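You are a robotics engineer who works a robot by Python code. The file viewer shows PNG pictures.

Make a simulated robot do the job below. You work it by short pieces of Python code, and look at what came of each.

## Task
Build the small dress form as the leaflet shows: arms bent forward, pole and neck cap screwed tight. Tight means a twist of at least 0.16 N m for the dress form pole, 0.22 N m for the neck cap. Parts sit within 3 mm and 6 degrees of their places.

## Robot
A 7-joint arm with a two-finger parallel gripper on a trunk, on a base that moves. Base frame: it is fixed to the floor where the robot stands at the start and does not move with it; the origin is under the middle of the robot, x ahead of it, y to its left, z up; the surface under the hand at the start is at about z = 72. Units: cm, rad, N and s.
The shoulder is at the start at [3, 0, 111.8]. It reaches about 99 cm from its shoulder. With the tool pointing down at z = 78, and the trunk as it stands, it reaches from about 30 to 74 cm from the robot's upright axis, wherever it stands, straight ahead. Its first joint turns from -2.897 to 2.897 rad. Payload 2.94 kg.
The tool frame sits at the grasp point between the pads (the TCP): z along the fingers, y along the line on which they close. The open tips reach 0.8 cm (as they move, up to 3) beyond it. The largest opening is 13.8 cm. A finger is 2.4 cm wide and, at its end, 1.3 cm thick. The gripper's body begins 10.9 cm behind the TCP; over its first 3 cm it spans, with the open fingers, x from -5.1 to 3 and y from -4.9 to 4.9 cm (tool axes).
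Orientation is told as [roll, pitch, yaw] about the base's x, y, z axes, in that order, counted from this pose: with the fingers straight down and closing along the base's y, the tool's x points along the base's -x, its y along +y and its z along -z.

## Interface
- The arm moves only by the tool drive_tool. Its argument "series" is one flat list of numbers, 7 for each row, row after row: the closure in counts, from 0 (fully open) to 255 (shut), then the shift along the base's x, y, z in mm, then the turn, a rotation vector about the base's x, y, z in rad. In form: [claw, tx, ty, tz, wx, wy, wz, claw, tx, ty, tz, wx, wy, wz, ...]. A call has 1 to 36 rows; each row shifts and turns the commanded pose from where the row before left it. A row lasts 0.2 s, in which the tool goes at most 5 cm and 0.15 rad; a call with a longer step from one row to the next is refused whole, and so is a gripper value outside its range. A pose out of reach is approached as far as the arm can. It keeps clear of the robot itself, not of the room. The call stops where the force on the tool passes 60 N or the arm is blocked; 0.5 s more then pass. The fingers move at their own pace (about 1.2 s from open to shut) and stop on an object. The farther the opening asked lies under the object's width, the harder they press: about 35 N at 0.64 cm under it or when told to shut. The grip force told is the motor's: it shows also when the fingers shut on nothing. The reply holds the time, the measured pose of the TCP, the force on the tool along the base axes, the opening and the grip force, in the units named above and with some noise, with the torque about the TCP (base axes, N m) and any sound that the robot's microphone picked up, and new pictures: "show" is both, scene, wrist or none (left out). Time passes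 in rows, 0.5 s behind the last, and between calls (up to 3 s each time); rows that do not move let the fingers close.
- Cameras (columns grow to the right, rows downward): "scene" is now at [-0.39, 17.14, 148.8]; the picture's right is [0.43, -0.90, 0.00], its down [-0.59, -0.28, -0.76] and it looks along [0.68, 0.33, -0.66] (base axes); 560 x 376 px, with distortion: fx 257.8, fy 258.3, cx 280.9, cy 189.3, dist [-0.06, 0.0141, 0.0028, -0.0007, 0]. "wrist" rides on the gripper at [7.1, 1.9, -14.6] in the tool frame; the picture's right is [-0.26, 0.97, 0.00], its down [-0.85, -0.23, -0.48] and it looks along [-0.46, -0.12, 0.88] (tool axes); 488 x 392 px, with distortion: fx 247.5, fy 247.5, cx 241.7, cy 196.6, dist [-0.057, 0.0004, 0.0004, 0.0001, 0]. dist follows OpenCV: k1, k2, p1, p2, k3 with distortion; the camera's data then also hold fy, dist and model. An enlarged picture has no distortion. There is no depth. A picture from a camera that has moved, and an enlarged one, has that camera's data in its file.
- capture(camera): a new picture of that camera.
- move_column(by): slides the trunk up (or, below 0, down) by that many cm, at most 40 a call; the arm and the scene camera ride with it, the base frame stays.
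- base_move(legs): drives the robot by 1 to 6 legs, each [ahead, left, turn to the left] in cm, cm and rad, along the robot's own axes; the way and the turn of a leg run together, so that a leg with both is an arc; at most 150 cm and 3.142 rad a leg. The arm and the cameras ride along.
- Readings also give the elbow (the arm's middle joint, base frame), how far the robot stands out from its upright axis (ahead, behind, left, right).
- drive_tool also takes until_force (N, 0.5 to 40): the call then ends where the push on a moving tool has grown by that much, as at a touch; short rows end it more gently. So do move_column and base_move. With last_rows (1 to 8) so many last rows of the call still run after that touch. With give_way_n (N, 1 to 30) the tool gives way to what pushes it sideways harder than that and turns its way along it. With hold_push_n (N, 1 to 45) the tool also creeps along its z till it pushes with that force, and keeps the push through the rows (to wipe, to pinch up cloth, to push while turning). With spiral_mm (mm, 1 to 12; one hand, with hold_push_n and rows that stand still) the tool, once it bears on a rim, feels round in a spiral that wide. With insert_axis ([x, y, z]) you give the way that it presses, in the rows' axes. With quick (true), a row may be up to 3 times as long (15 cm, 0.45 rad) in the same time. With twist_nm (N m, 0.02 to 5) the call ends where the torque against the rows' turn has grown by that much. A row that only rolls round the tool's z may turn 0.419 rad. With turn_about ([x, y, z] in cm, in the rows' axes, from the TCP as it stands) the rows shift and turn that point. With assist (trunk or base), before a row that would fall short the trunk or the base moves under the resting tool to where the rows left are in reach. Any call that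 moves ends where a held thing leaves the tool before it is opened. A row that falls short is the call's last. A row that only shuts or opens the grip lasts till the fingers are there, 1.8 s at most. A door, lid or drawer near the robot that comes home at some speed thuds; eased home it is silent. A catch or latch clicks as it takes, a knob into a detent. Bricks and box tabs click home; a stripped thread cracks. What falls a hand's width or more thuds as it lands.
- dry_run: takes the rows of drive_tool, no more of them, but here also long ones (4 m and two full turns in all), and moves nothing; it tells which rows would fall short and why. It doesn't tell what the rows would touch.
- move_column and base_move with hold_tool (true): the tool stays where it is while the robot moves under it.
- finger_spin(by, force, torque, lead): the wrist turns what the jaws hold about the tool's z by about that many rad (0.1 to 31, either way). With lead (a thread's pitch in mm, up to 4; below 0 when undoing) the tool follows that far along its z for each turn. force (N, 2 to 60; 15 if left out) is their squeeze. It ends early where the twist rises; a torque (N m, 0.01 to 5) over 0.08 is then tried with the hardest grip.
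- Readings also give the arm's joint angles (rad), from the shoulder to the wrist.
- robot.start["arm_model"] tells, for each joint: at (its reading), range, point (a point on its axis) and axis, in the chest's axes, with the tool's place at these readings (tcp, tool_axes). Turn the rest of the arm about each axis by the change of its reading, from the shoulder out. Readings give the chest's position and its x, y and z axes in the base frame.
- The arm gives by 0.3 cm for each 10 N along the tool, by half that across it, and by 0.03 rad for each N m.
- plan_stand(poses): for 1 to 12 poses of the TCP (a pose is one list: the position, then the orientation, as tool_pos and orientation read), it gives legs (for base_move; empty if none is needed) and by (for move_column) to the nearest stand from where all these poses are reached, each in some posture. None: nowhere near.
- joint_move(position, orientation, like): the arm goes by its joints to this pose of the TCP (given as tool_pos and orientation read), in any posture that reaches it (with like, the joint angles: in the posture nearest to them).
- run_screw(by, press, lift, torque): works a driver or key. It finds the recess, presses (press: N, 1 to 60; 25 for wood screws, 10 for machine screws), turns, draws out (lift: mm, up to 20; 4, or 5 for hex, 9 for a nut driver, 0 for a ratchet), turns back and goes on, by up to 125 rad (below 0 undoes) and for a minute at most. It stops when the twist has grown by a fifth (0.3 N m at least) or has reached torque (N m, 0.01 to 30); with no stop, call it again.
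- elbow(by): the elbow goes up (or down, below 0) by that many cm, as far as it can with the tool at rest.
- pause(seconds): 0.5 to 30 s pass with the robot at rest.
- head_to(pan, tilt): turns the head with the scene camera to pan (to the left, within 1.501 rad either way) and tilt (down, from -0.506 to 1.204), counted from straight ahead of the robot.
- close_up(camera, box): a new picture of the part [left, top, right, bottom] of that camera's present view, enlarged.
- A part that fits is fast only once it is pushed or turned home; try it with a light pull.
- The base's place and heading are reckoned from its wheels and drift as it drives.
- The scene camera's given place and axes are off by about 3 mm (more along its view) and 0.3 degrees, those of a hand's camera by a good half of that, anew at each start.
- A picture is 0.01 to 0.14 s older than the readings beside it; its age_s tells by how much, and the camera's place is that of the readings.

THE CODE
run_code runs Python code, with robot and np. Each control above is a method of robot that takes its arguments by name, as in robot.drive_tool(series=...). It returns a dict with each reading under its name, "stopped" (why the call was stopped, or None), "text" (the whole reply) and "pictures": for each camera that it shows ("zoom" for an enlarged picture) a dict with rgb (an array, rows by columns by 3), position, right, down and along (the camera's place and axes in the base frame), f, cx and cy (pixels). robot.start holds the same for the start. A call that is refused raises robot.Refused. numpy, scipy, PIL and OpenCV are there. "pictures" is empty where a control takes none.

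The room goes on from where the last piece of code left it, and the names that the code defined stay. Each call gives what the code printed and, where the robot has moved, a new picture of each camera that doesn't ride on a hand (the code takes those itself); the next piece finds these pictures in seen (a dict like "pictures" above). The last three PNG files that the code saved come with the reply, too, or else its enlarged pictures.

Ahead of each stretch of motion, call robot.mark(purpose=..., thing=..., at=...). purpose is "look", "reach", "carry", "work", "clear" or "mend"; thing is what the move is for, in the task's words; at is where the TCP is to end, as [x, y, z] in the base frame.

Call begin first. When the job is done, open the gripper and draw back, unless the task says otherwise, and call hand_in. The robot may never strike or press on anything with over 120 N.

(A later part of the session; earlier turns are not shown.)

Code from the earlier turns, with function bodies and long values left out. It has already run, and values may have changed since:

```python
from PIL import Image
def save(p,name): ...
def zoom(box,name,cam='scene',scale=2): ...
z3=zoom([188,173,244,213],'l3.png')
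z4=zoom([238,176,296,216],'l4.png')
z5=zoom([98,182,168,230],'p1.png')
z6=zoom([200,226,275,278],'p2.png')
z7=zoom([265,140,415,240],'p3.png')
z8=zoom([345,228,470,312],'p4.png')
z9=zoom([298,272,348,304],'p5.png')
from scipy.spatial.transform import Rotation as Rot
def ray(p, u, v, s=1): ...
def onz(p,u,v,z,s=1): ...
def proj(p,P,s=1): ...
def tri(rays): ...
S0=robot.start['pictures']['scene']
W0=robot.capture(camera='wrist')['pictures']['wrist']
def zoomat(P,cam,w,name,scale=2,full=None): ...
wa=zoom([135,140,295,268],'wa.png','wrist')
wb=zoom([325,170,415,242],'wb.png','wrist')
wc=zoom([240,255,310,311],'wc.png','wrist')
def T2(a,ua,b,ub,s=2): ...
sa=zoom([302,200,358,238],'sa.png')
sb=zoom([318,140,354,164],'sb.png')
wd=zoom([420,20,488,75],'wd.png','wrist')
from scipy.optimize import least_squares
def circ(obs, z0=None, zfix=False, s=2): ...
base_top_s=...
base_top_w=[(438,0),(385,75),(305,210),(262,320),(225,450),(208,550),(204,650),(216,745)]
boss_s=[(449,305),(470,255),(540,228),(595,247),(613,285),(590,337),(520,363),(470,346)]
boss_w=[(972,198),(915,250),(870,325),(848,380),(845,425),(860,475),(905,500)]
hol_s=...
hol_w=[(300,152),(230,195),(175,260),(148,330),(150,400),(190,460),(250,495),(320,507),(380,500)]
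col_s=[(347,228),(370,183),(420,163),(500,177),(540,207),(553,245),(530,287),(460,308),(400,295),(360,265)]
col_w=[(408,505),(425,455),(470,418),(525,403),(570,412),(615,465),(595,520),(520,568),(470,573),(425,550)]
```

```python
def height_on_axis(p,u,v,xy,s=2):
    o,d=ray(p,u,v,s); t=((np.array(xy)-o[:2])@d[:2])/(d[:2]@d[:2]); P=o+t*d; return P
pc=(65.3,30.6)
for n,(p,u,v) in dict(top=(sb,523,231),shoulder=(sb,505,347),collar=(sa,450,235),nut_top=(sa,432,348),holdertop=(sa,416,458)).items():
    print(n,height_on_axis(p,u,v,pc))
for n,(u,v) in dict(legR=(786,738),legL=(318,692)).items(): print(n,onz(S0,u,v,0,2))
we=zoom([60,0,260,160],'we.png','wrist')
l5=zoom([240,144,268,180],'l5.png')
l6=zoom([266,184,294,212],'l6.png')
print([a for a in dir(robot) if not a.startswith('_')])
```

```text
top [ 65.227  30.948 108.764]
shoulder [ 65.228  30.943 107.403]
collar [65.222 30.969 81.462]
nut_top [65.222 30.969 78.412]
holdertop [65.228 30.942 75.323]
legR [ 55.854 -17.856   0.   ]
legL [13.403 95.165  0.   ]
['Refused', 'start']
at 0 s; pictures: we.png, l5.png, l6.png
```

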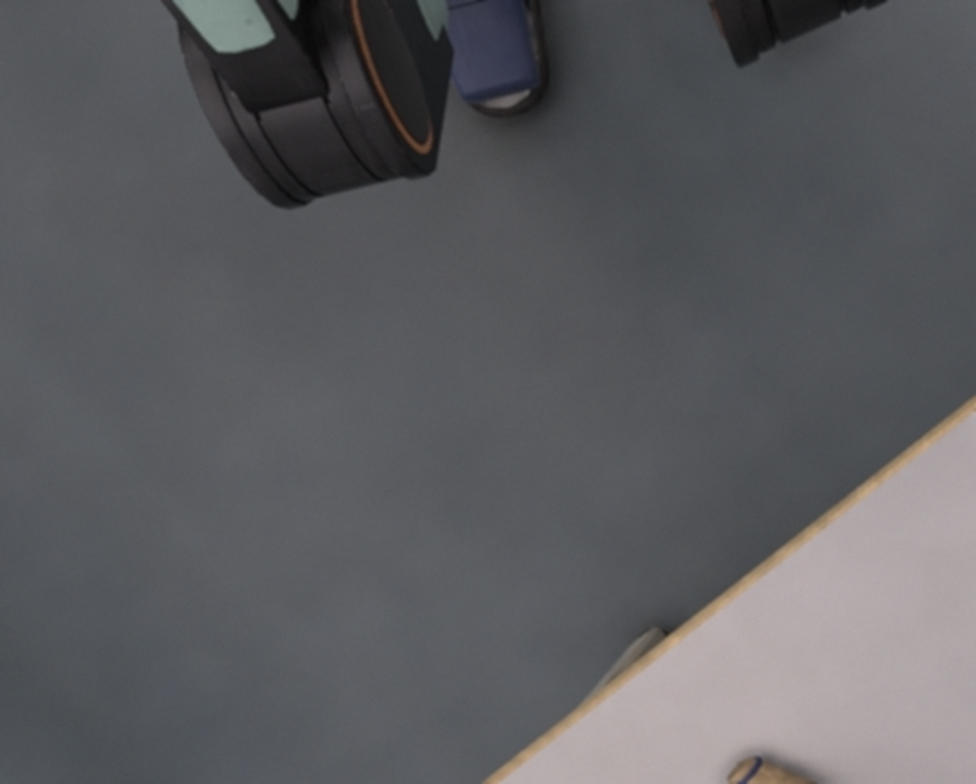

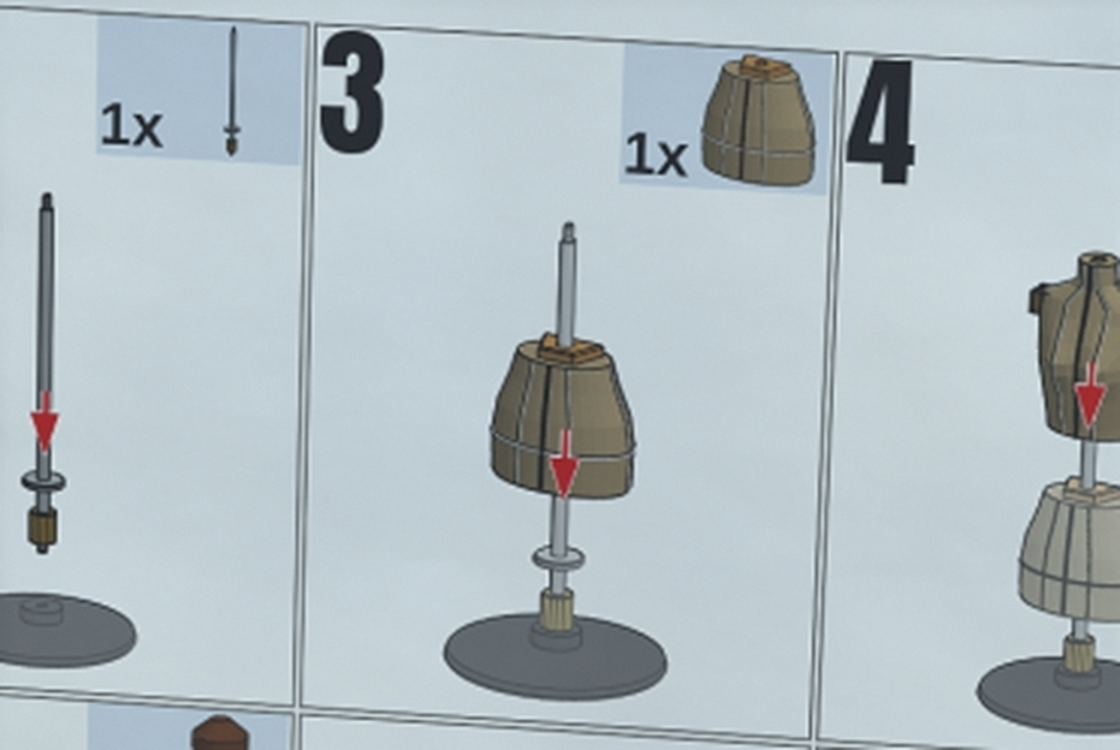

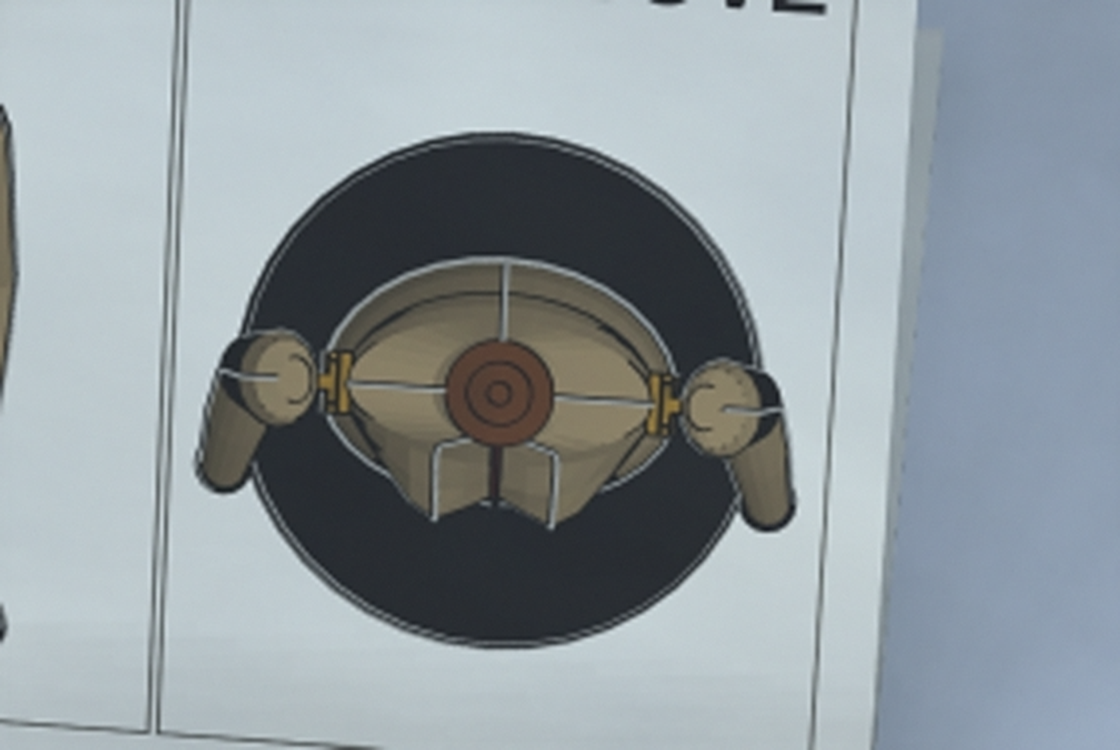

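```python
AM=robot.start['arm_model']
q_at=np.array(AM['at']); QR=np.array(AM['range']); PT=np.array(AM['point']); AX=np.array(AM['axis']); AX/=np.linalg.norm(AX,axis=1)[:,None]
R0=np.diag([-1.,1,-1])
def rod(a,t):
    K=np.array([[0,-a[2],a[1]],[a[2],0,-a[0]],[-a[1],a[0],0]]); return np.eye(3)+np.sin(t)*K+(1-np.cos(t))*K@K
def fk(q,full=False):
    R=np.eye(3);p=np.zeros(3);pts=[];axs=[]
    for i in range(7):
        pts.append(R@PT[i]+p);axs.append(R@AX[i])
        Ri=rod(AX[i],q[i]-q_at[i]); pi=PT[i]-Ri@PT[i]
        p=R@pi+p;R=R@Ri
    P=R@np.array(AM['tcp'])+p; Rt=R@np.array(AM['tool_axes']).T
    return (P,Rt,np.array(pts),np.array(axs)) if full else (P,Rt)
def Rz(a): return rod(np.array([0,0,1.]),a)
def ori2R(o): return Rot.from_euler('xyz',o).as_matrix()@R0
def R2ori(R): return Rot.from_matrix(R@R0.T).as_euler('xyz')
def ik(P,R,stand,q0,it=150):
    # stand: x,y,heading,chest z
    Rc=Rz(stand[2]); c=np.array([stand[0],stand[1],stand[3]])
    Pl=Rc.T@(np.array(P)-c); Rl=Rc.T@R; q=np.array(q0,float)
    for k in range(it):
        p,r,pts,axs=fk(q,True)
        e=np.r_[(Pl-p)/30,Rot.from_matrix(Rl@r.T).as_rotvec()]
        if np.linalg.norm(e)<1e-4: break
        J=np.vstack([np.cross(axs,p-pts).T/30,axs.T])
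        act=np.ones(7)
        for _ in range(3):
            Ja=J*act; dq=Ja.T@np.linalg.solve(Ja@Ja.T+0.003*np.eye(6),e)
            bad=((q<=QR[:,0]+1e-9)&(dq<0))|((q>=QR[:,1]-1e-9)&(dq>0))
            if not bad.any(): break
            act[bad]=0
        m=np.abs(dq).max()
        if m>0.25: dq*=0.25/m
        q=np.clip(q+dq,QR[:,0],QR[:,1])
    return q,float(np.linalg.norm(e))
def toolR(zdir,xhint):
    z=np.array(zdir,float);z/=np.linalg.norm(z); x=np.array(xhint,float); x=x-z*(x@z); x/=np.linalg.norm(x); return np.stack([x,np.cross(z,x),z],1)
def dirv(az,dip): return np.array([np.cos(az)*np.cos(dip),np.sin(az)*np.cos(dip),-np.sin(dip)])
def azR(az,dip):
    # fingers point along azimuth az, dip below horizontal, camera on the upper side
    z=dirv(az,dip); x=np.array([np.cos(az)*np.sin(dip),np.sin(az)*np.sin(dip),np.cos(dip)]); return toolR(z,x)
H=0.359; nT=np.array([np.cos(H),np.sin(H)]); tT=np.array([-np.sin(H),np.cos(H)])
# arms: directions
for n,pts in dict(blue=[(886,430,77),(872,395,74.5),(720,232,74),(466,111,73.7)],green=[(369,653,77),(370,620,74.5),(197,483,74),(65,266,73.7)]).items():
    print(n,[onz(wa,u,v,z,2) for u,v,z in pts])
print('blue tab',[onz(wa,u,v,77,2) for u,v in [(857,427),(884,407),(914,434),(885,455)]])
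print('green tab',[onz(wa,u,v,77,2) for u,v in [(342,652),(365,632),(397,654),(372,674)]])
print('hip',[onz(wc,u,v,72.5,2) for u,v in [(213,270),(471,220),(578,251),(667,304)]])
print('chest',[onz(z5,u,v,72.5,2) for u,v in [(528,686),(682,645),(733,606),(768,563)]])
print(fk(robot.start['joint angles']))
```

```text
blue [array([62.003, 13.994, 77.   ]), array([62.056, 13.83 , 74.5  ]), array([54.797, 10.148, 74.   ]), array([48.614,  3.215, 73.7  ])]
green [array([66.489, -6.188, 77.   ]), array([66.839, -6.725, 74.5  ]), array([ 59.538, -10.867,  74.   ]), array([ 50.289, -11.805,  73.7  ])]
blue tab [array([61.631, 13.075, 77.   ]), array([61.099, 14.102, 77.   ]), array([62.406, 14.875, 77.   ]), array([62.975, 13.771, 77.   ])]
green tab [array([66.185, -7.129, 77.   ]), array([65.529, -5.985, 77.   ]), array([66.803, -5.21 , 77.   ]), array([67.456, -6.429, 77.   ])]
hip [array([82.73 ,  3.906, 72.5  ]), array([82.745,  8.988, 72.5  ]), array([84.081, 10.814, 72.5  ]), array([85.924, 12.222, 72.5  ])]
chest [array([33.529, 99.1  , 72.5  ]), array([36.225, 96.672, 72.5  ]), array([37.769, 96.56 , 72.5  ]), array([39.266, 96.94 , 72.5  ])]
(array([41.683, 11.523, -6.682]), array([[-1.   , -0.001, -0.   ],
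       [-0.001,  1.   ,  0.   ],
       [ 0.   ,  0.   , -1.   ]]))
at 0 s; pictures: none, as the robot has not moved
```

```python
robot.mark(purpose='look',thing='room between the robot and the table',at=[41.7,11.6,105.2])
r=robot.head_to(pan=-0.1,tilt=1.2)
print(r['text'])
S1=r['pictures']['scene']; print({k:v for k,v in S1.items() if k!='rgb'})
Image.fromarray(S1['rgb']).resize((1120,752),Image.LANCZOS).save('s1.png')
```

```text
clock: 1.4
tool_pos: [41.68, 11.56, 105.22]
orientation: [-0.001, 0.0, 0.002]
wrist_force: [-0.5, 0.0, -0.6]
ft_torque: [-0.02, 0.0, -0.02]
grip_width: 13.82
gripper_force: 0.1
joint angles: [-0.248, 0.14, 0.044, 1.958, -0.007, 1.044, 0.295]
elbow: [11.09, 2.05, 147.11]
trunk travel left (down, up): [-33.8, 11.5]
robot x, y, heading: [0.1, -0.23, 0.0]
stands out: [46.8, 28.3, 28.3, 28.3]
chest position: [0.02, 0.03, 111.79]
chest axes: [[1.0, 0.0, 0.0], [0.0, 1.0, 0.0], [0.0, 0.0, 1.0]]
head pan, tilt: [-0.099, 1.199]
{'position': array([ -2.43,  12.94, 145.32]), 'right': array([-0.1  , -0.995,  0.   ]), 'down': array([-0.927,  0.093, -0.363]), 'along': array([ 0.361, -0.036, -0.932]), 'f': 257.8, 'cx': 280.9, 'cy': 189.3, 'fy': 258.3, 'dist': array([-0.06 ,  0.014,  0.003, -0.001,  0.   ]), 'model': 'radial', 'age_s': 0.029}
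at 1 s; pictures: scene, s1.png
```

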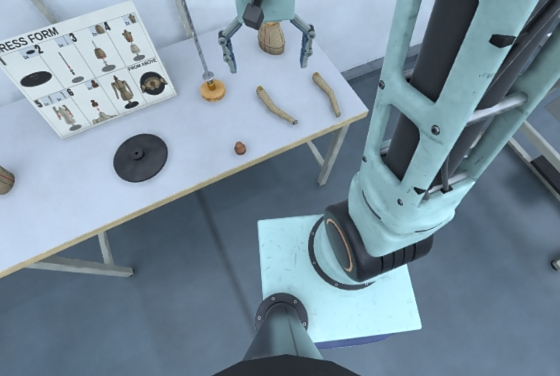

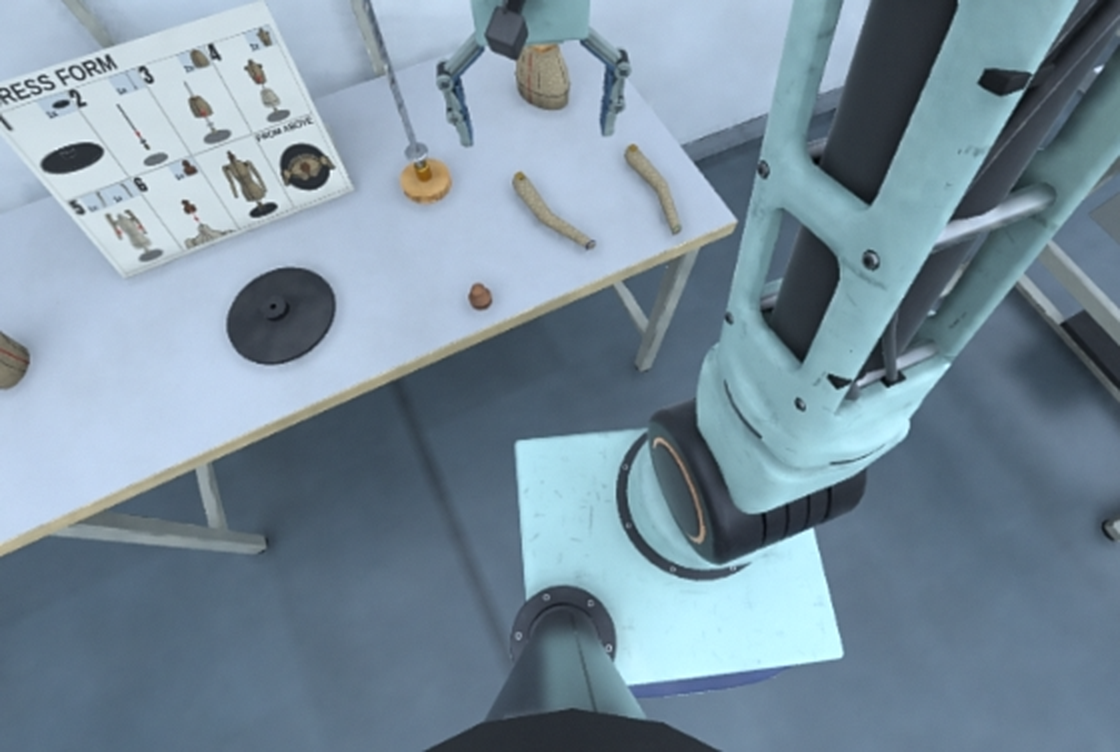

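```python
print([onz(S1,u,v,97.8,2) for u,v in [(516,441),(843,657)]])
print('edge',[ (onz(S1,u,v,72.5,2)[:2]@nT, onz(S1,u,v,72.5,2)[:2]@tT) for u,v in [(736,221),(400,368),(5,546)]])
def W(n,t): return n*nT+t*tT
def best_ik(P,R,stand,N=12,seed=0):
    rng=np.random.default_rng(seed);out=[]
    d=Rz(stand[2]).T@(np.array(P)-27*R[:,2]-np.array([stand[0],stand[1],0])); a=-np.arctan2(d[1],d[0]-3)
    for k in range(N):
        q0=np.array([a,0.7,0,1.2,0,1.0,0])+(rng.normal(size=7)*[0.2,0.2,0.4,0.2,1.2,0.8,1.8] if k else 0)
        q,e=ik(P,R,stand,np.clip(q0,QR[:,0],QR[:,1]),80)
        m=np.minimum(q-QR[:,0],QR[:,1]-q).min()
        out.append((e>2e-3,-m if e<2e-3 else e,q))
    out.sort(key=lambda x:x[:2]); return out[0]
poses=dict(pole=([65.2,30.9,106],azR(np.pi+0.36,np.pi/2)),
 hip=([86.8,8.1,78],azR(np.radians(45),np.radians(40))),
 blue=([62.4,14.2,75.5],azR(np.radians(209),np.radians(42))),
 green=([67.2,-6.4,75.5],azR(np.radians(210),np.radians(42))),
 chestTop=([37.5,99.5,89],azR(np.radians(185),np.pi/2)),
 chestTilt=([37.5,99.5,88],azR(np.radians(80),np.radians(30))),
 hipOver=([41.6,54.7,116],azR(np.radians(45),np.radians(40))),
 chestOver=([41.6,54.7,127],azR(np.radians(185),np.pi/2)))
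for n,t in [(16,0),(16,10),(16,20),(16,40),(18,-8)]:
    st=[*W(n,t),H,111.8]; print('stand',n,t,st)
    for k,(P,R) in poses.items():
        f,m,q=best_ik(P,R,st,8); print('  ',k,'FAIL' if f else 'ok',round(abs(m),3),q)
h1=zoom([250,15,296,58],'h1.png')
```

```text
[array([10.183, 16.071, 97.8  ]), array([-11.137,  -9.862,  97.8  ])]
edge [(np.float64(40.81570153135662), np.float64(-40.011258368442924)), (np.float64(40.401781698842576), np.float64(21.939593223678898)), (np.float64(40.21567675486867), np.float64(82.1006751900857))]
stand 16 0 [np.float64(14.979978078465995), np.float64(5.621410567524686), 0.359, 111.8]
   pole ok 0.798 [-0.132  0.468 -0.027  1.464  0.013  1.209  0.103]
   hip ok 0.904 [ 0.554  1.155 -0.067  1.424  1.607  0.757  0.772]
   blue ok 0.338 [ 0.057  1.411 -0.071  0.881 -0.112  1.669 -0.208]
   green ok 0.326 [ 0.266  1.539 -0.424  0.661 -0.017  1.681 -0.607]
   chestTop FAIL 0.612 [-1.025  1.459 -0.223  0.158  0.221  1.239  1.256]
   chestTilt FAIL 0.024 [-1.068  1.66  -0.938  0.192  1.297  0.336  2.76 ]
   hipOver ok 0.448 [-1.221 -0.029 -0.271  2.118 -1.043  0.466 -1.8  ]
   chestOver ok 0.156 [-0.853  0.526 -0.216  0.773  0.112  1.851  0.968]
stand 16 10 [np.float64(11.466596473763067), np.float64(14.983896866565933), 0.359, 111.8]
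   pole ok 0.801 [ 0.088  0.463  0.018  1.473 -0.009  1.206 -0.07 ]
   hip ok 0.767 [ 0.667  1.292 -0.124  1.095  1.386  0.89   1.008]
   blue ok 0.3 [ 0.11   1.498 -0.356  0.736  0.038  1.708 -0.445]
   green FAIL 0.066 [ 0.61   1.649  0.448  0.372 -0.95   1.837 -0.575]
   chestTop FAIL 0.4 [-0.96   1.448 -0.224  0.158  0.222  1.349  1.194]
   chestTilt ok 0.671 [-0.48   1.388  0.904  1.104  0.738 -0.314  1.518]
   hipOver ok 0.246 [-0.878 -0.241 -0.13   2.319 -0.924  0.338 -2.056]
   chestOver ok 0.281 [-0.727  0.285 -0.184  1.135  0.052  1.726  0.83 ]
stand 16 20 [np.float64(7.9532148690601385), np.float64(24.34638316560718), 0.359, 111.8]
   pole ok 0.773 [ 0.301  0.51   0.063  1.398 -0.033  1.234 -0.237]
   hip ok 0.33 [ 0.706  1.681 -0.818  0.365  1.816  1.23   1.39 ]
   blue FAIL 0.008 [ 0.389  1.731  0.108  0.192  2.622 -1.952  2.619]
   green FAIL 0.209 [ 0.622  1.784 -1.014  0.035  0.41   1.833 -0.855]
   chestTop FAIL 0.193 [-0.972  1.344 -0.55   0.409  0.547  1.345  1.029]
   chestTilt ok 0.701 [-1.421  1.359 -1.034  1.499 -0.563 -0.847 -1.807]
   hipOver ok 0.121 [-1.    -0.47  -0.461  2.444 -0.844  0.336 -2.384]
   chestOver ok 0.329 [-0.517  0.132 -0.135  1.332  0.018  1.679  0.657]
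stand 16 40 [np.float64(0.9264516596542816), np.float64(43.071355763689674), 0.359, 111.8]
   pole ok 0.585 [ 0.578  0.78   0.014  0.939 -0.01   1.422 -0.567]
   hip FAIL 0.417 [0.971 1.693 0.102 0.158 0.774 1.081 1.465]
   blue FAIL 0.249 [ 0.43   1.678 -1.012  0.413  0.439  1.643 -0.906]
   green FAIL 0.54 [ 0.867  1.568  0.239  0.402  2.225 -1.473  2.291]
   chestTop ok 0.89 [-0.755  0.997 -0.184  1.04   0.172  1.117  0.849]
   chestTilt ok 0.595 [-1.313  1.318 -1.089  1.97  -0.544 -1.346 -2.063]
   hipOver ok 0.161 [ 0.166 -0.367 -0.293  2.404  0.921  0.703  1.631]
   chestOver ok 0.346 [ 0.054  0.037 -0.034  1.443  0.001  1.661  0.184]
stand 18 -8 [np.float64(19.663180622036588), np.float64(-1.1659021507677263), 0.359, 111.8]
   pole ok 0.805 [-0.314  0.456 -0.063  1.484  0.03   1.203  0.246]
   hip ok 0.891 [ 0.38   1.07  -0.142  1.675  1.906  0.779  0.56 ]
   blue ok 0.413 [-0.068  1.341 -0.06   1.04  -0.03   1.594 -0.106]
   green ok 0.498 [ 0.117  1.37  -0.357  1.046 -0.015  1.509 -0.493]
   chestTop FAIL 0.765 [-1.088  1.468 -0.227  0.158  0.224  1.164  1.315]
   chestTilt FAIL 0.217 [-1.214  1.648 -1.036  0.323 -1.678 -0.263 -0.421]
   hipOver ok 0.625 [-1.296  0.128 -0.21   1.94  -1.002  0.568 -1.735]
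   chestOver FAIL 0.022 [-0.876  0.76  -0.     0.36   0.     2.007  1.148]
at 1 s; pictures: h1.png
```

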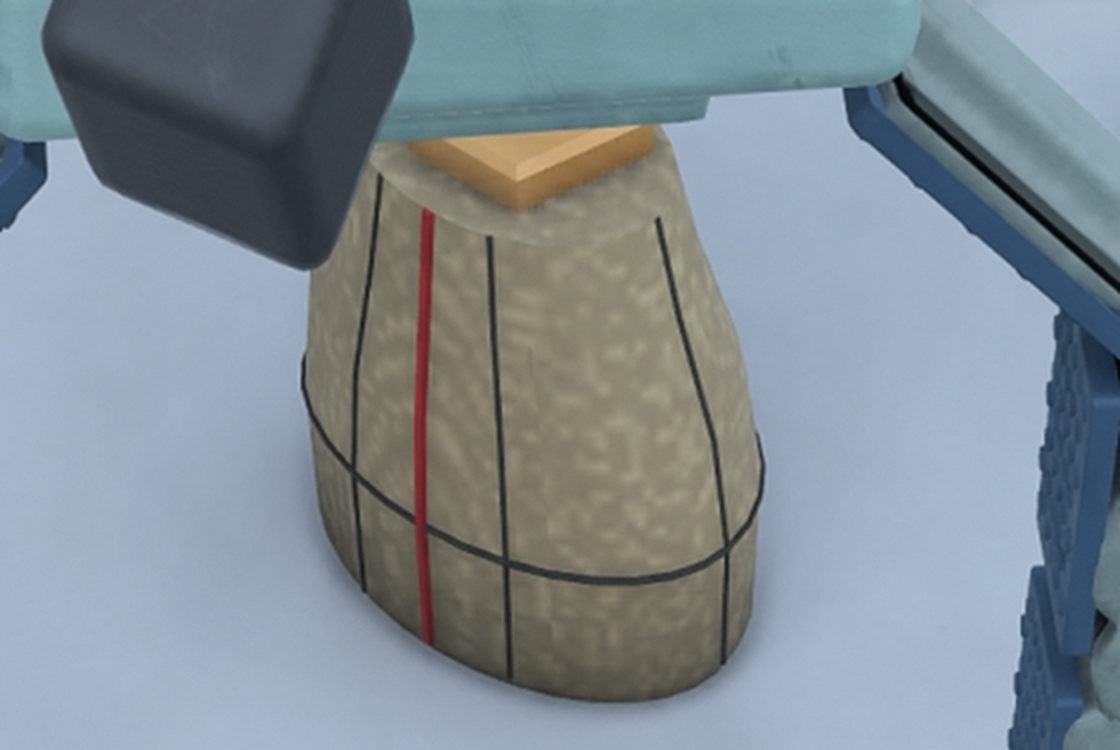

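```python
def leg_to(cur,tgt):
    th=tgt[2]-cur[2]; d=Rz(cur[2])[:2,:2].T@(np.array(tgt[:2])-np.array(cur[:2]))
    V=np.eye(2) if abs(th)<1e-6 else np.array([[np.sin(th),-(1-np.cos(th))],[1-np.cos(th),np.sin(th)]])/th
    a=np.linalg.solve(V,d); return [float(a[0]),float(a[1]),float(th)]
robot.mark(purpose='reach',thing='dress form pole',at=[*map(float,W(58.2,15.6)),105.2])
r=robot.base_move(legs=[leg_to([0,0,0],[*W(16.5,4),H])])
print(r['text']); S2=r['pictures']['scene']
Image.fromarray(S2['rgb']).resize((1120,752),Image.LANCZOS).save('s2.png')
r=robot.head_to(pan=0.0,tilt=0.8)
print(r['text']); S3=r['pictures']['scene']; last=r
Image.fromarray(S3['rgb']).resize((1120,752),Image.LANCZOS).save('s3.png')
W3=robot.capture(camera='wrist')['pictures']['wrist']
Image.fromarray(W3['rgb']).resize((976,784),Image.LANCZOS).save('w3.png')
print({k:v for k,v in S3.items() if k!='rgb'})
```

```text
clock: 3.1
tool_pos: [49.13, 34.8, 105.09]
orientation: [0.001, 0.0, 0.356]
wrist_force: [-1.0, 0.4, 0.9]
ft_torque: [0.0, 0.0, 0.02]
grip_width: 13.82
gripper_force: 0.1
joint angles: [-0.248, 0.14, 0.044, 1.958, -0.007, 1.044, 0.295]
elbow: [23.96, 15.18, 146.95]
trunk travel left (down, up): [-33.8, 11.5]
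robot x, y, heading: [14.09, 9.78, 0.356]
stands out: [46.8, 28.3, 28.3, 28.3]
chest position: [14.01, 9.51, 111.75]
chest axes: [[0.9375, 0.3481, -0.0002], [-0.3481, 0.9375, -0.0001], [0.0001, 0.0002, 1.0]]
head pan, tilt: [-0.099, 1.199]
clock: 4.4
tool_pos: [49.16, 34.84, 105.11]
orientation: [0.001, 0.0, 0.356]
wrist_force: [1.0, -0.8, 0.8]
ft_torque: [0.04, -0.01, 0.03]
grip_width: 13.82
gripper_force: 0.1
joint angles: [-0.248, 0.14, 0.044, 1.958, -0.007, 1.044, 0.295]
elbow: [23.84, 15.55, 147.25]
trunk travel left (down, up): [-33.8, 11.5]
robot x, y, heading: [14.14, 9.82, 0.356]
stands out: [46.8, 28.3, 28.3, 28.3]
chest position: [14.05, 9.53, 111.75]
chest axes: [[0.9373, 0.3485, 0.0], [-0.3485, 0.9373, 0.0], [0.0, 0.0, 1.0]]
head pan, tilt: [0.0, 0.798]
{'position': array([  9.45,  22.23, 148.1 ]), 'right': array([ 0.348, -0.938,  0.   ]), 'down': array([-0.671, -0.249, -0.698]), 'along': array([ 0.654,  0.243, -0.716]), 'f': 257.8, 'cx': 280.9, 'cy': 189.3, 'fy': 258.3, 'dist': array([-0.06 ,  0.014,  0.003, -0.001,  0.   ]), 'model': 'radial', 'age_s': 0.041}
at 4 s; pictures: scene, s2.png, s3.png, w3.png
```

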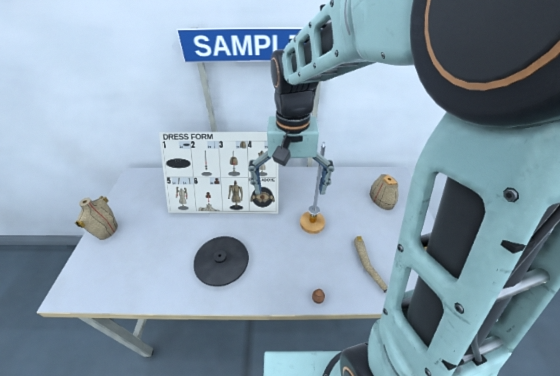

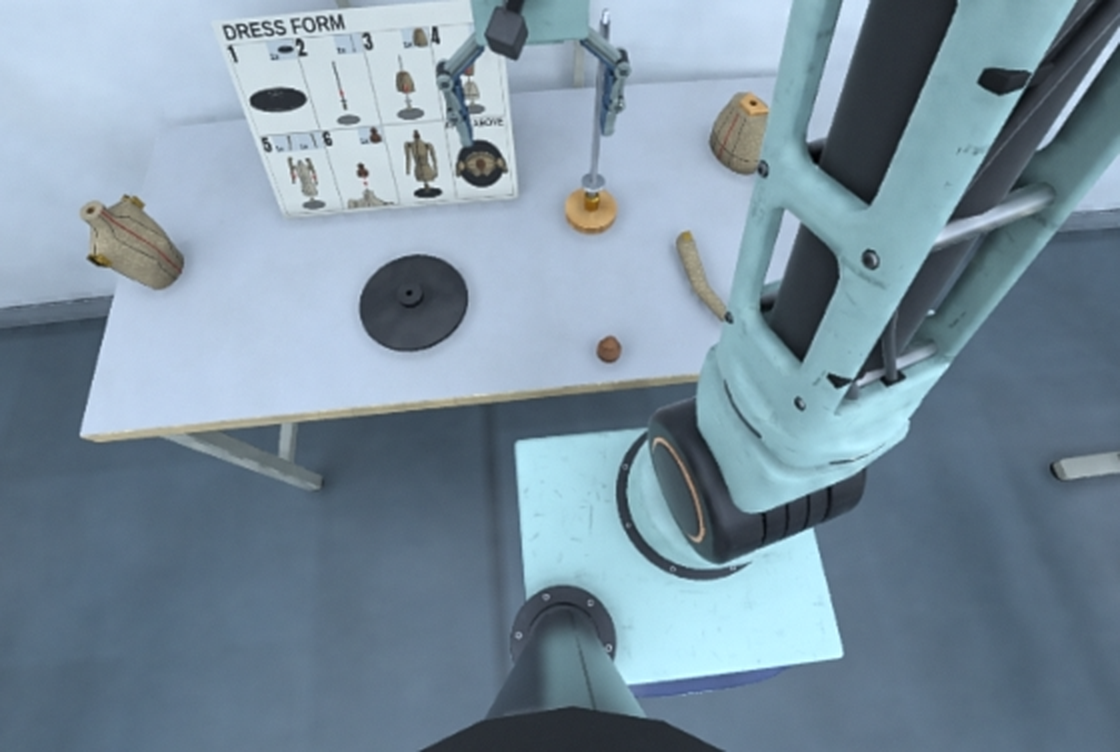

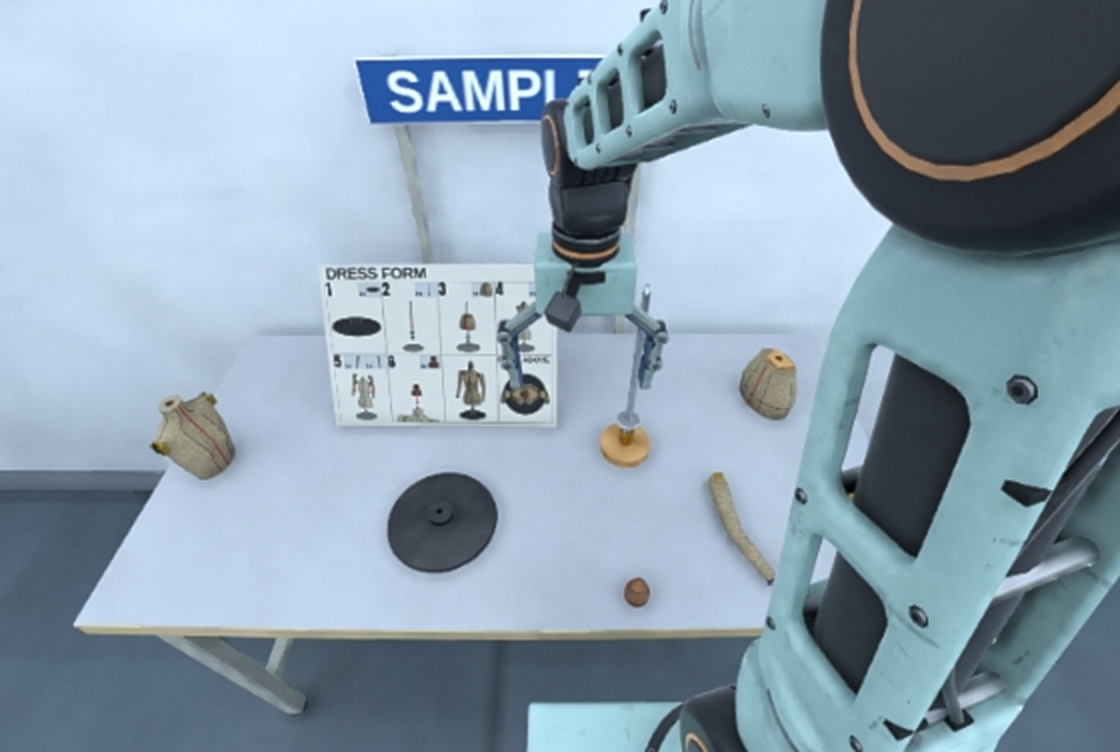

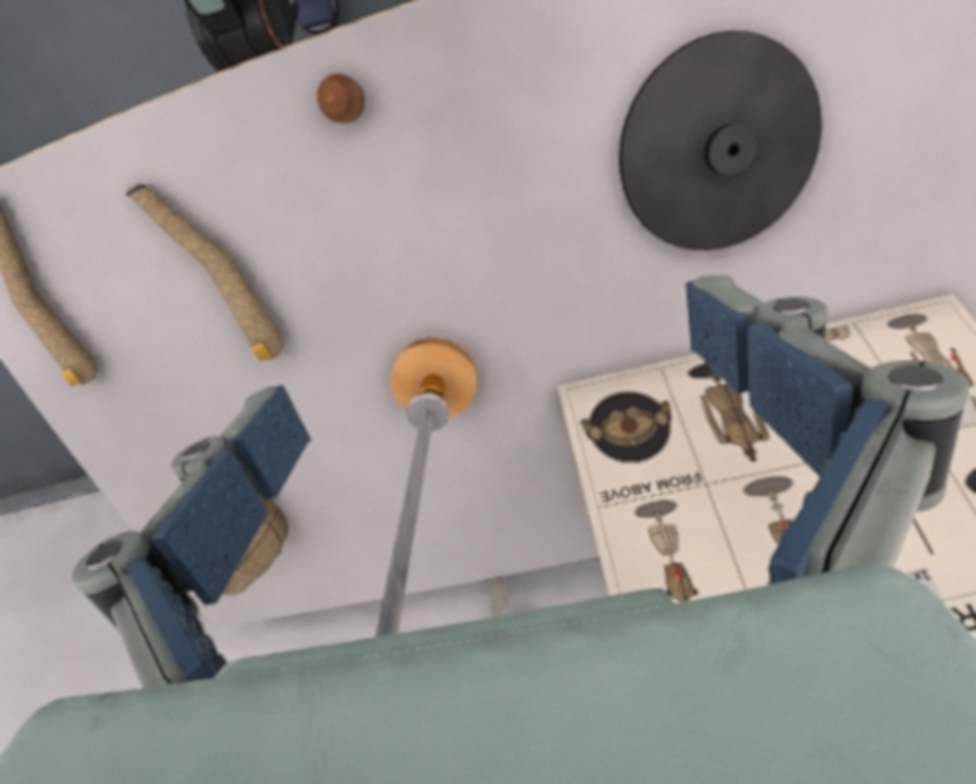

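```python
for i in range(3):
    for c in ('scene','wrist'):
        rr=robot.capture(camera=c); p=rr['pictures'][c]; print(c,p['position'],np.round(p['along'],5).tolist(),rr.get('tool_pos'),rr.get('clock'))
from PIL import ImageDraw
def grab(P,cam,w,full=None):
    if full is None: full=robot.capture(camera=cam)['pictures'][cam]
    u,v=proj(full,P)[0] if len(P)==3 else P
    Hh,Ww=full['rgb'].shape[:2]; h=w*Hh/Ww
    box=[u-w/2,v-h/2,u+w/2,v+h/2]
    dx=max(0,-box[0])-max(0,box[2]-Ww); dy=max(0,-box[1])-max(0,box[3]-Hh)
    box=[box[0]+dx,box[1]+dy,box[2]+dx,box[3]+dy]
    z=robot.close_up(camera=cam,box=[float(b) for b in box])['pictures']['zoom']; z['cam']=cam
    return z
def sheet(pics,name,cols=2,s=1):
    h,w=pics[0]['rgb'].shape[:2]; rows=(len(pics)+cols-1)//cols
    im=Image.new('RGB',(w*cols*s,h*rows*s))
    for i,p in enumerate(pics): im.paste(Image.fromarray(p['rgb']).resize((w*s,h*s),Image.LANCZOS),((i%cols)*w*s,(i//cols)*h*s))
    im.save(name); return dict(pics=pics,cols=cols,w=w*s,h=h*s,s=s)
def sp(sh,u,v):
    i=int(v//sh['h'])*sh['cols']+int(u//sh['w']); s=sh['s']
    return sh['pics'][i],((u%sh['w'])+0.5)/s-0.5,((v%sh['h'])+0.5)/s-0.5
LM=dict(hole=[41.4,54.5,75.8],collar=[65.2,30.9,80],cap=[40.5,22.2,76],tabB=[62,14,77],leafR=[66.6,44.2,72.5],leafL=[51.7,83.2,72.5])
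shS3=sheet([grab(P,'scene',36,S3) for P in LM.values()],'a.png')
shW3=sheet([grab(P,'wrist',48,W3) for P in LM.values()],'b.png')
shS3b=sheet([grab([65.2,30.9,108],'scene',24,S3),grab([86.8,8.1,78],'scene',64,S3),grab([86.8,8.1,83],'scene',30,S3),grab([37.5,99.5,82],'scene',76,S3)],'c.png')
```

```text
scene [  9.45  22.23 148.1 ] [0.6544, 0.2429, -0.7161] None None
wrist [ 41.68  34.04 119.7 ] [0.4756, 0.0431, -0.8786] None None
scene [  9.45  22.23 148.1 ] [0.6544, 0.2429, -0.7161] None None
wrist [ 41.68  34.04 119.7 ] [0.4756, 0.0431, -0.8786] None None
scene [  9.45  22.23 148.1 ] [0.6544, 0.2429, -0.7161] None None
wrist [ 41.68  34.04 119.7 ] [0.4756, 0.0431, -0.8786] None None
at 4 s; pictures: a.png, b.png, c.png
```

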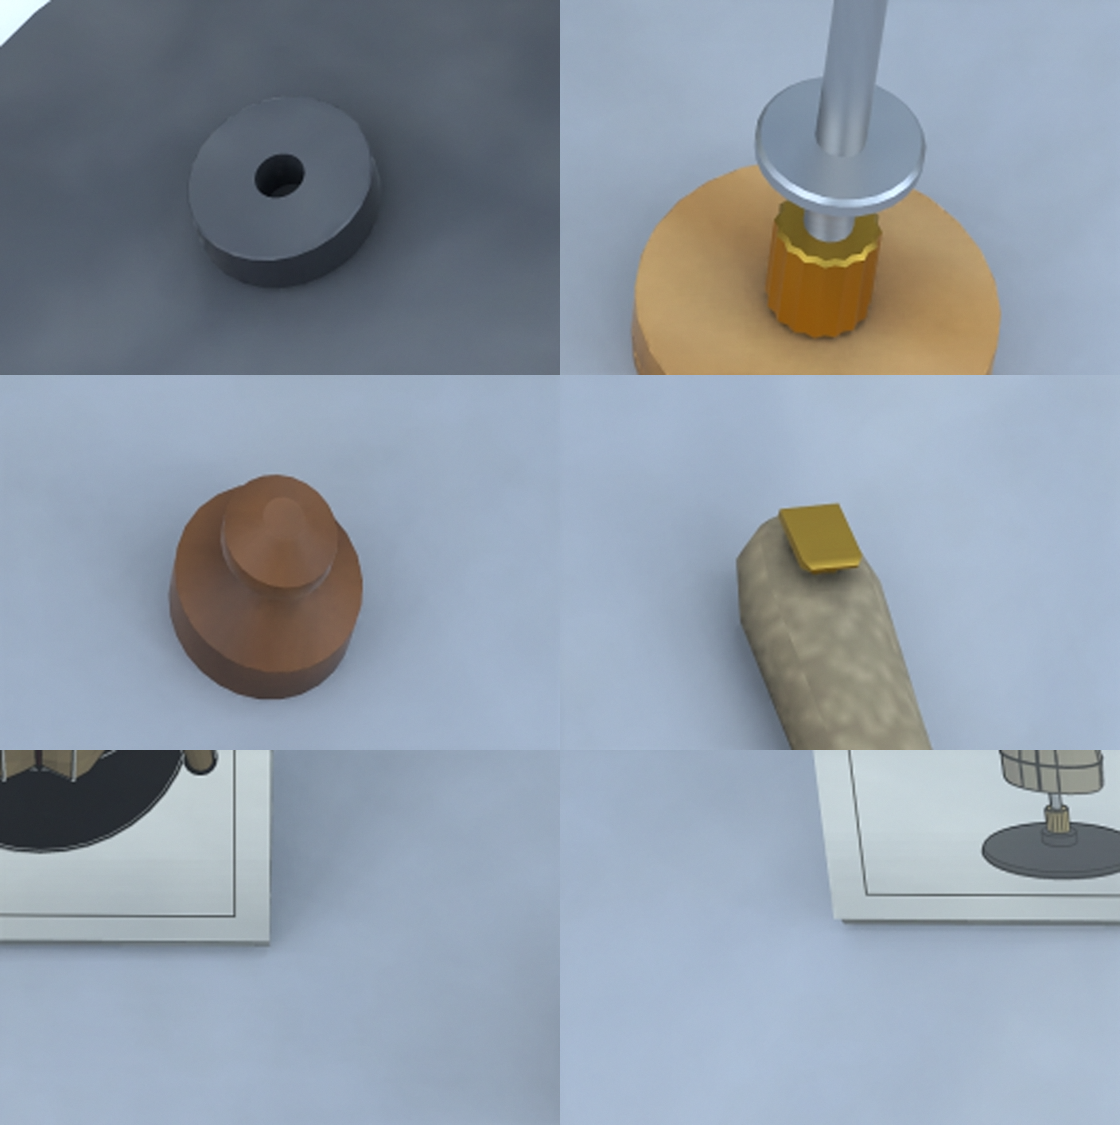

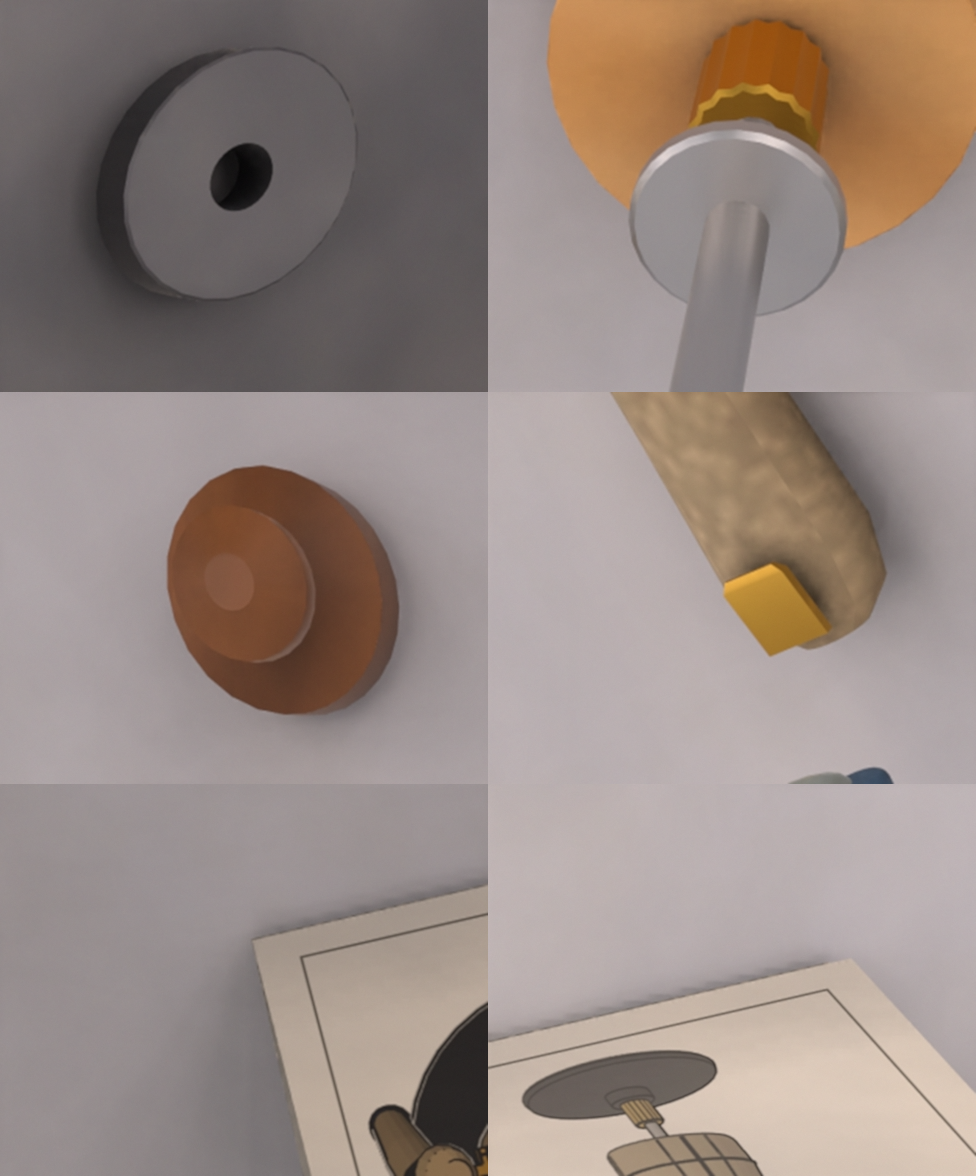

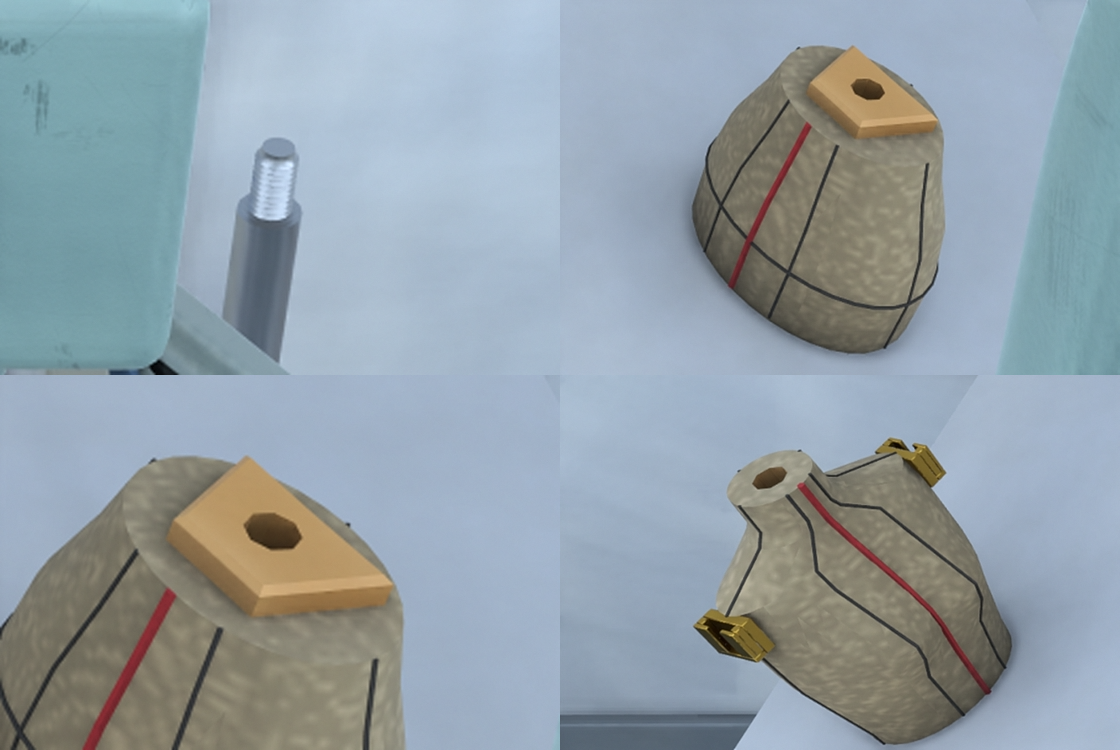

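```python
OBS=[]   # (view, name, pic, u, v, sigma_px)
VIEWS={} # view -> (cam, stand)
def addv(view,cam,stand): VIEWS[view]=(cam,stand)
def ob(view,name,pic,u,v,s=1,sig=1.0):
    OBS.append((view,name,pic,(u+0.5)/s-0.5,(v+0.5)/s-0.5,sig))
def obs_sheet(view,sh,d,sig=1.0):
    for n,(u,v) in d.items():
        p,a,b=sp(sh,u,v); OBS.append((view,n,p,a,b,sig))
addv('S0','scene',0);addv('S1','scene',0);addv('W0','wrist',0);addv('S3','scene',1);addv('W3','wrist',1)
obs_sheet('S3',shS3,dict(hole=(279.5,175.5),collar0=(841,139.5),captop=(283,516),bA=(779,509),bB=(839,504),leafR=(234.5,916),leafL=(866.5,894.5)))
obs_sheet('W3',shW3,dict(hole=(241,177),collar0=(737,226.5),captop=(229,582),bA=(828,632),bB=(771,656),leafR=(301,957),leafL=(828,990)))
obs_sheet('S3',shS3b,dict(ptop0=(278,147),hRedB=(733,287),hLB=(769,318),hLX=(789,273),hSX=(910,305),hSB=(885,347),hRX=(722,206),hRB=(705,251),hhole=(273,531),hLT=(220,629),hRT=(137,550),hST=(375,660),hS2T=(153,460),hBT=(348,524),
   cneck=(769,477),cRedB=(989,692),cRB=(964,715),cLB=(1006,668),cSB=(884,743)))
for n,(p,u,v) in dict(hole=(z6,531,293.5),collar0=(sa,450,235),captop=(z9,590,287),bA=(z8,159,101),bB=(z8,193,100),gA=(z8,705,199),gB=(z8,741,198),leafR=(z4,977,698),leafL=(z3,141,620),ptop0=(sb,523,231),hRedB=(z7,871,535),hLB=(z7,901,559),hLX=(z7,917,523),hSX=(z7,1014,551),
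    cneck=(z5,395,121),cRedB=(z5,731,606),cRB=(z5,682,645),cLB=(z5,768,563),cSB=(z5,528,686)).items(): ob('S0',n,p,u,v,2)
for n,(p,u,v) in dict(hRedB=(h1,428,644),hLB=(h1,510,680),hLX=(h1,506,563),hSX=(h1,727,550),hSB=(h1,724,663),hRX=(h1,354,473),hRB=(h1,364,591),hLT=(h1,490,237),hRT=(h1,381,176),hST=(h1,658,218)).items(): ob('S1',n,p,u,v,2)
for n,(p,u,v) in dict(collar0=(wb,511,488),bA=(wa,914,434),bB=(wa,885,455),gA=(wa,397,654),gB=(wa,372,674),hRedB=(wc,578,251),hLB=(wc,471,220),hLX=(wc,489,346),hSX=(wc,217,397),hSB=(wc,213,270),hRX=(wc,696,432),hRB=(wc,667,304)).items(): ob('W0',n,p,u,v,2)
CON=[]  # functions of points dict -> residuals
CON.append(lambda X:(X['ptop0'][:2]-X['collar0'][:2])/0.05)
CON.append(lambda X:np.array([X[k][2]-X['hLB'][2] for k in ('hRedB','hSB','hRB','cRedB','cRB','cLB','cSB')])/0.04)
CON.append(lambda X:np.array([X[k][2]-X['hLX'][2] for k in ('hSX','hRX')]+[X[k][2]-X['hLT'][2] for k in ('hRT','hST','hS2T','hBT')])/0.04)
CON.append(lambda X:(X['hhole'][:2]-(X['hST'][:2]+X['hS2T'][:2])/2)/0.04)
CAL=dict(scene=np.zeros(6),wrist=np.zeros(6)); STAND={}; X={}; VJ={}
def camM(p): 
    M=np.stack([p['right'],p['down'],p['along']],1); U,_,Vt=np.linalg.svd(M); return U@Vt
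def rv(w):
    t=np.linalg.norm(w); return np.eye(3) if t<1e-12 else rod(w/t,t)
def corr_pose(M,o,cal,st,vj):
    o=o+M@cal[:3]; M=M@rv(cal[3:])
    o=o+vj[:3]; M=rv(vj[3:])@M
    c=np.array([15,15,0.]); Rs=Rz(st[2]); o=Rs@(o-c)+c+np.array([st[0],st[1],0]); M=Rs@M
    return M,o
def cal(p,cam=None,view=None):
    cam=cam or p.get('cam') or VIEWS[view][0]
    st=STAND.get(VIEWS[view][1],np.zeros(3)) if view else np.zeros(3)
    M,o=corr_pose(camM(p),np.array(p['position']),CAL[cam],st,VJ.get(view,np.zeros(6)))
    q=dict(p); q.update(position=o,right=M[:,0],down=M[:,1],along=M[:,2]); return q
def normxy(p,u,v):
    o,d=ray(p,u,v); c=np.linalg.solve(np.stack([p['right'],p['down'],p['along']],1),d); return c[:2]/c[2]
def BA(cur,verbose=True):
    global COV
    names=sorted({o[1] for o in OBS}); views=sorted({o[0] for o in OBS}); sts=sorted({VIEWS[v][1] for v in views}-{cur})
    for n in names:
        if n not in X:
            rs=[ray(o[2],o[3],o[4]) for o in OBS if o[1]==n]
            X[n]=tri(rs)[0] if len(rs)>1 else rs[0][0]+rs[0][1]*(82-rs[0][0][2])/rs[0][1][2]
    pre={}
    for v in views:
        oo=[o for o in OBS if o[0]==v]
        pre[v]=(camM(oo[0][2]),np.array(oo[0][2]['position']),np.array([names.index(o[1]) for o in oo]),np.array([normxy(o[2],o[3],o[4]) for o in oo]),np.array([o[5]*np.hypot(0.7/o[2]['f'],0.0003) for o in oo]),oo)
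    i1=12;i2=i1+3*len(sts);i3=i2+6*len(views)
    def unpack(x):
        return dict(scene=x[:6],wrist=x[6:12]),{s:x[i1+3*i:i1+3*i+3] for i,s in enumerate(sts)},{v:x[i2+6*i:i2+6*i+6] for i,v in enumerate(views)},x[i3:].reshape(-1,3)
    def res(x,det=False):
        C,S,V,P=unpack(x); out=[];D=[]
        for v in views:
            M,o,idx,xy,sg,oo=pre[v]; M,o=corr_pose(M,o,C[VIEWS[v][0]],S.get(VIEWS[v][1],np.zeros(3)),V[v])
            c=(P[idx]-o)@M; e=(c[:,:2]/c[:,2:]-xy)/sg[:,None]; out.append(e.ravel())
            if det: D+=[(v,k[1],np.round(ee,1)) for k,ee in zip(oo,e) if np.linalg.norm(ee)>2.5]
        if det: return D
        out.append(C['scene']/[.25,.25,.4,.004,.004,.004]); out.append(C['wrist']/[.15,.15,.25,.0025,.0025,.0025])
        for s in sts: out.append(S[s]/[1,1,.02])
        for v in views: out.append(V[v]/[.03,.03,.03,.0007,.0007,.0007])
        XX=dict(zip(names,P))
        for c in CON: out.append(np.atleast_1d(c(XX)))
        return np.concatenate(out)
    x0=np.concatenate([CAL['scene'],CAL['wrist']]+[STAND.get(s,np.zeros(3)) for s in sts]+[VJ.get(v,np.zeros(6)) for v in views]+[X[n] for n in names])
    r=least_squares(res,x0,x_scale='jac',loss='soft_l1',f_scale=2.0,max_nfev=40)
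    C,S,V,P=unpack(r.x); CAL.update(C); STAND.clear(); STAND.update(S); VJ.update(V); X.update(dict(zip(names,P)))
    sd=np.sqrt(np.diag(np.linalg.pinv(r.jac.T@r.jac))); Cs,Ss,Vs,Ps=unpack(sd); COV=dict(zip(names,Ps))
    if verbose:
        print('rms',np.sqrt(np.mean(r.fun**2)),'out',res(r.x,True))
        for k in C: print(k,C[k][:3],C[k][3:]*1000,'sd',Cs[k][:3],Cs[k][3:]*1000)
        print(S)
BA(1)
for n in X: print(n,X[n],COV[n])
```

```text
rms 0.44861723899788214 out []
scene [-0.1    0.327 -0.735] [-0.071 -0.658 -2.281] sd [0.137 0.193 0.185] [2.018 1.739 1.47 ]
wrist [ 0.015  0.108 -0.074] [0.436 0.559 1.099] sd [0.126 0.149 0.24 ] [1.933 1.722 1.742]
{0: array([ 0.06 , -0.016,  0.002])}
bA [63.544 15.099 75.555] [0.312 0.177 0.414]
bB [64.224 13.852 75.478] [0.316 0.18  0.413]
cLB [38.256 96.609 72.69 ] [0.255 0.467 0.473]
cRB [35.231 96.349 72.689] [0.242 0.465 0.473]
cRedB [36.762 96.271 72.688] [0.248 0.465 0.473]
cSB [32.526 98.783 72.689] [0.234 0.481 0.473]
captop [40.45  22.158 76.704] [0.199 0.137 0.397]
cneck [36.489 99.241 88.515] [0.328 0.746 0.574]
collar0 [65.669 31.094 80.516] [0.318 0.152 0.383]
gA [67.691 -5.563 76.057] [0.47  0.293 0.565]
gB [68.491 -6.894 75.907] [0.474 0.303 0.562]
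hBT [89.051  6.325 82.628] [0.522 0.233 0.441]
hLB [82.737  9.111 72.689] [0.469 0.218 0.472]
hLT [84.006  9.06  82.628] [0.491 0.215 0.439]
hLX [82.584  9.09  75.92 ] [0.487 0.216 0.474]
hRB [85.913 12.344 72.69 ] [0.492 0.212 0.473]
hRT [86.171 11.259 82.625] [0.505 0.21  0.44 ]
hRX [85.769 12.361 75.92 ] [0.511 0.21  0.475]
hRedB [84.063 10.919 72.693] [0.48  0.214 0.473]
hS2T [89.8   11.194 82.628] [0.526 0.217 0.441]
hSB [82.756  4.038 72.688] [0.471 0.239 0.473]
hST [84.23   5.405 82.629] [0.493 0.229 0.44 ]
hSX [82.537  3.992 75.922] [0.487 0.237 0.475]
hhole [87.014  8.292 83.538] [0.508 0.222 0.44 ]
hole [41.113 54.768 75.42 ] [0.209 0.201 0.407]
leafL [51.788 82.7   73.558] [0.28  0.354 0.429]
leafR [65.569 45.219 73.469] [0.341 0.183 0.447]
ptop0 [ 65.671  31.106 108.277] [0.321 0.15  0.259]
at 4 s; pictures: none, as the robot has not moved
```

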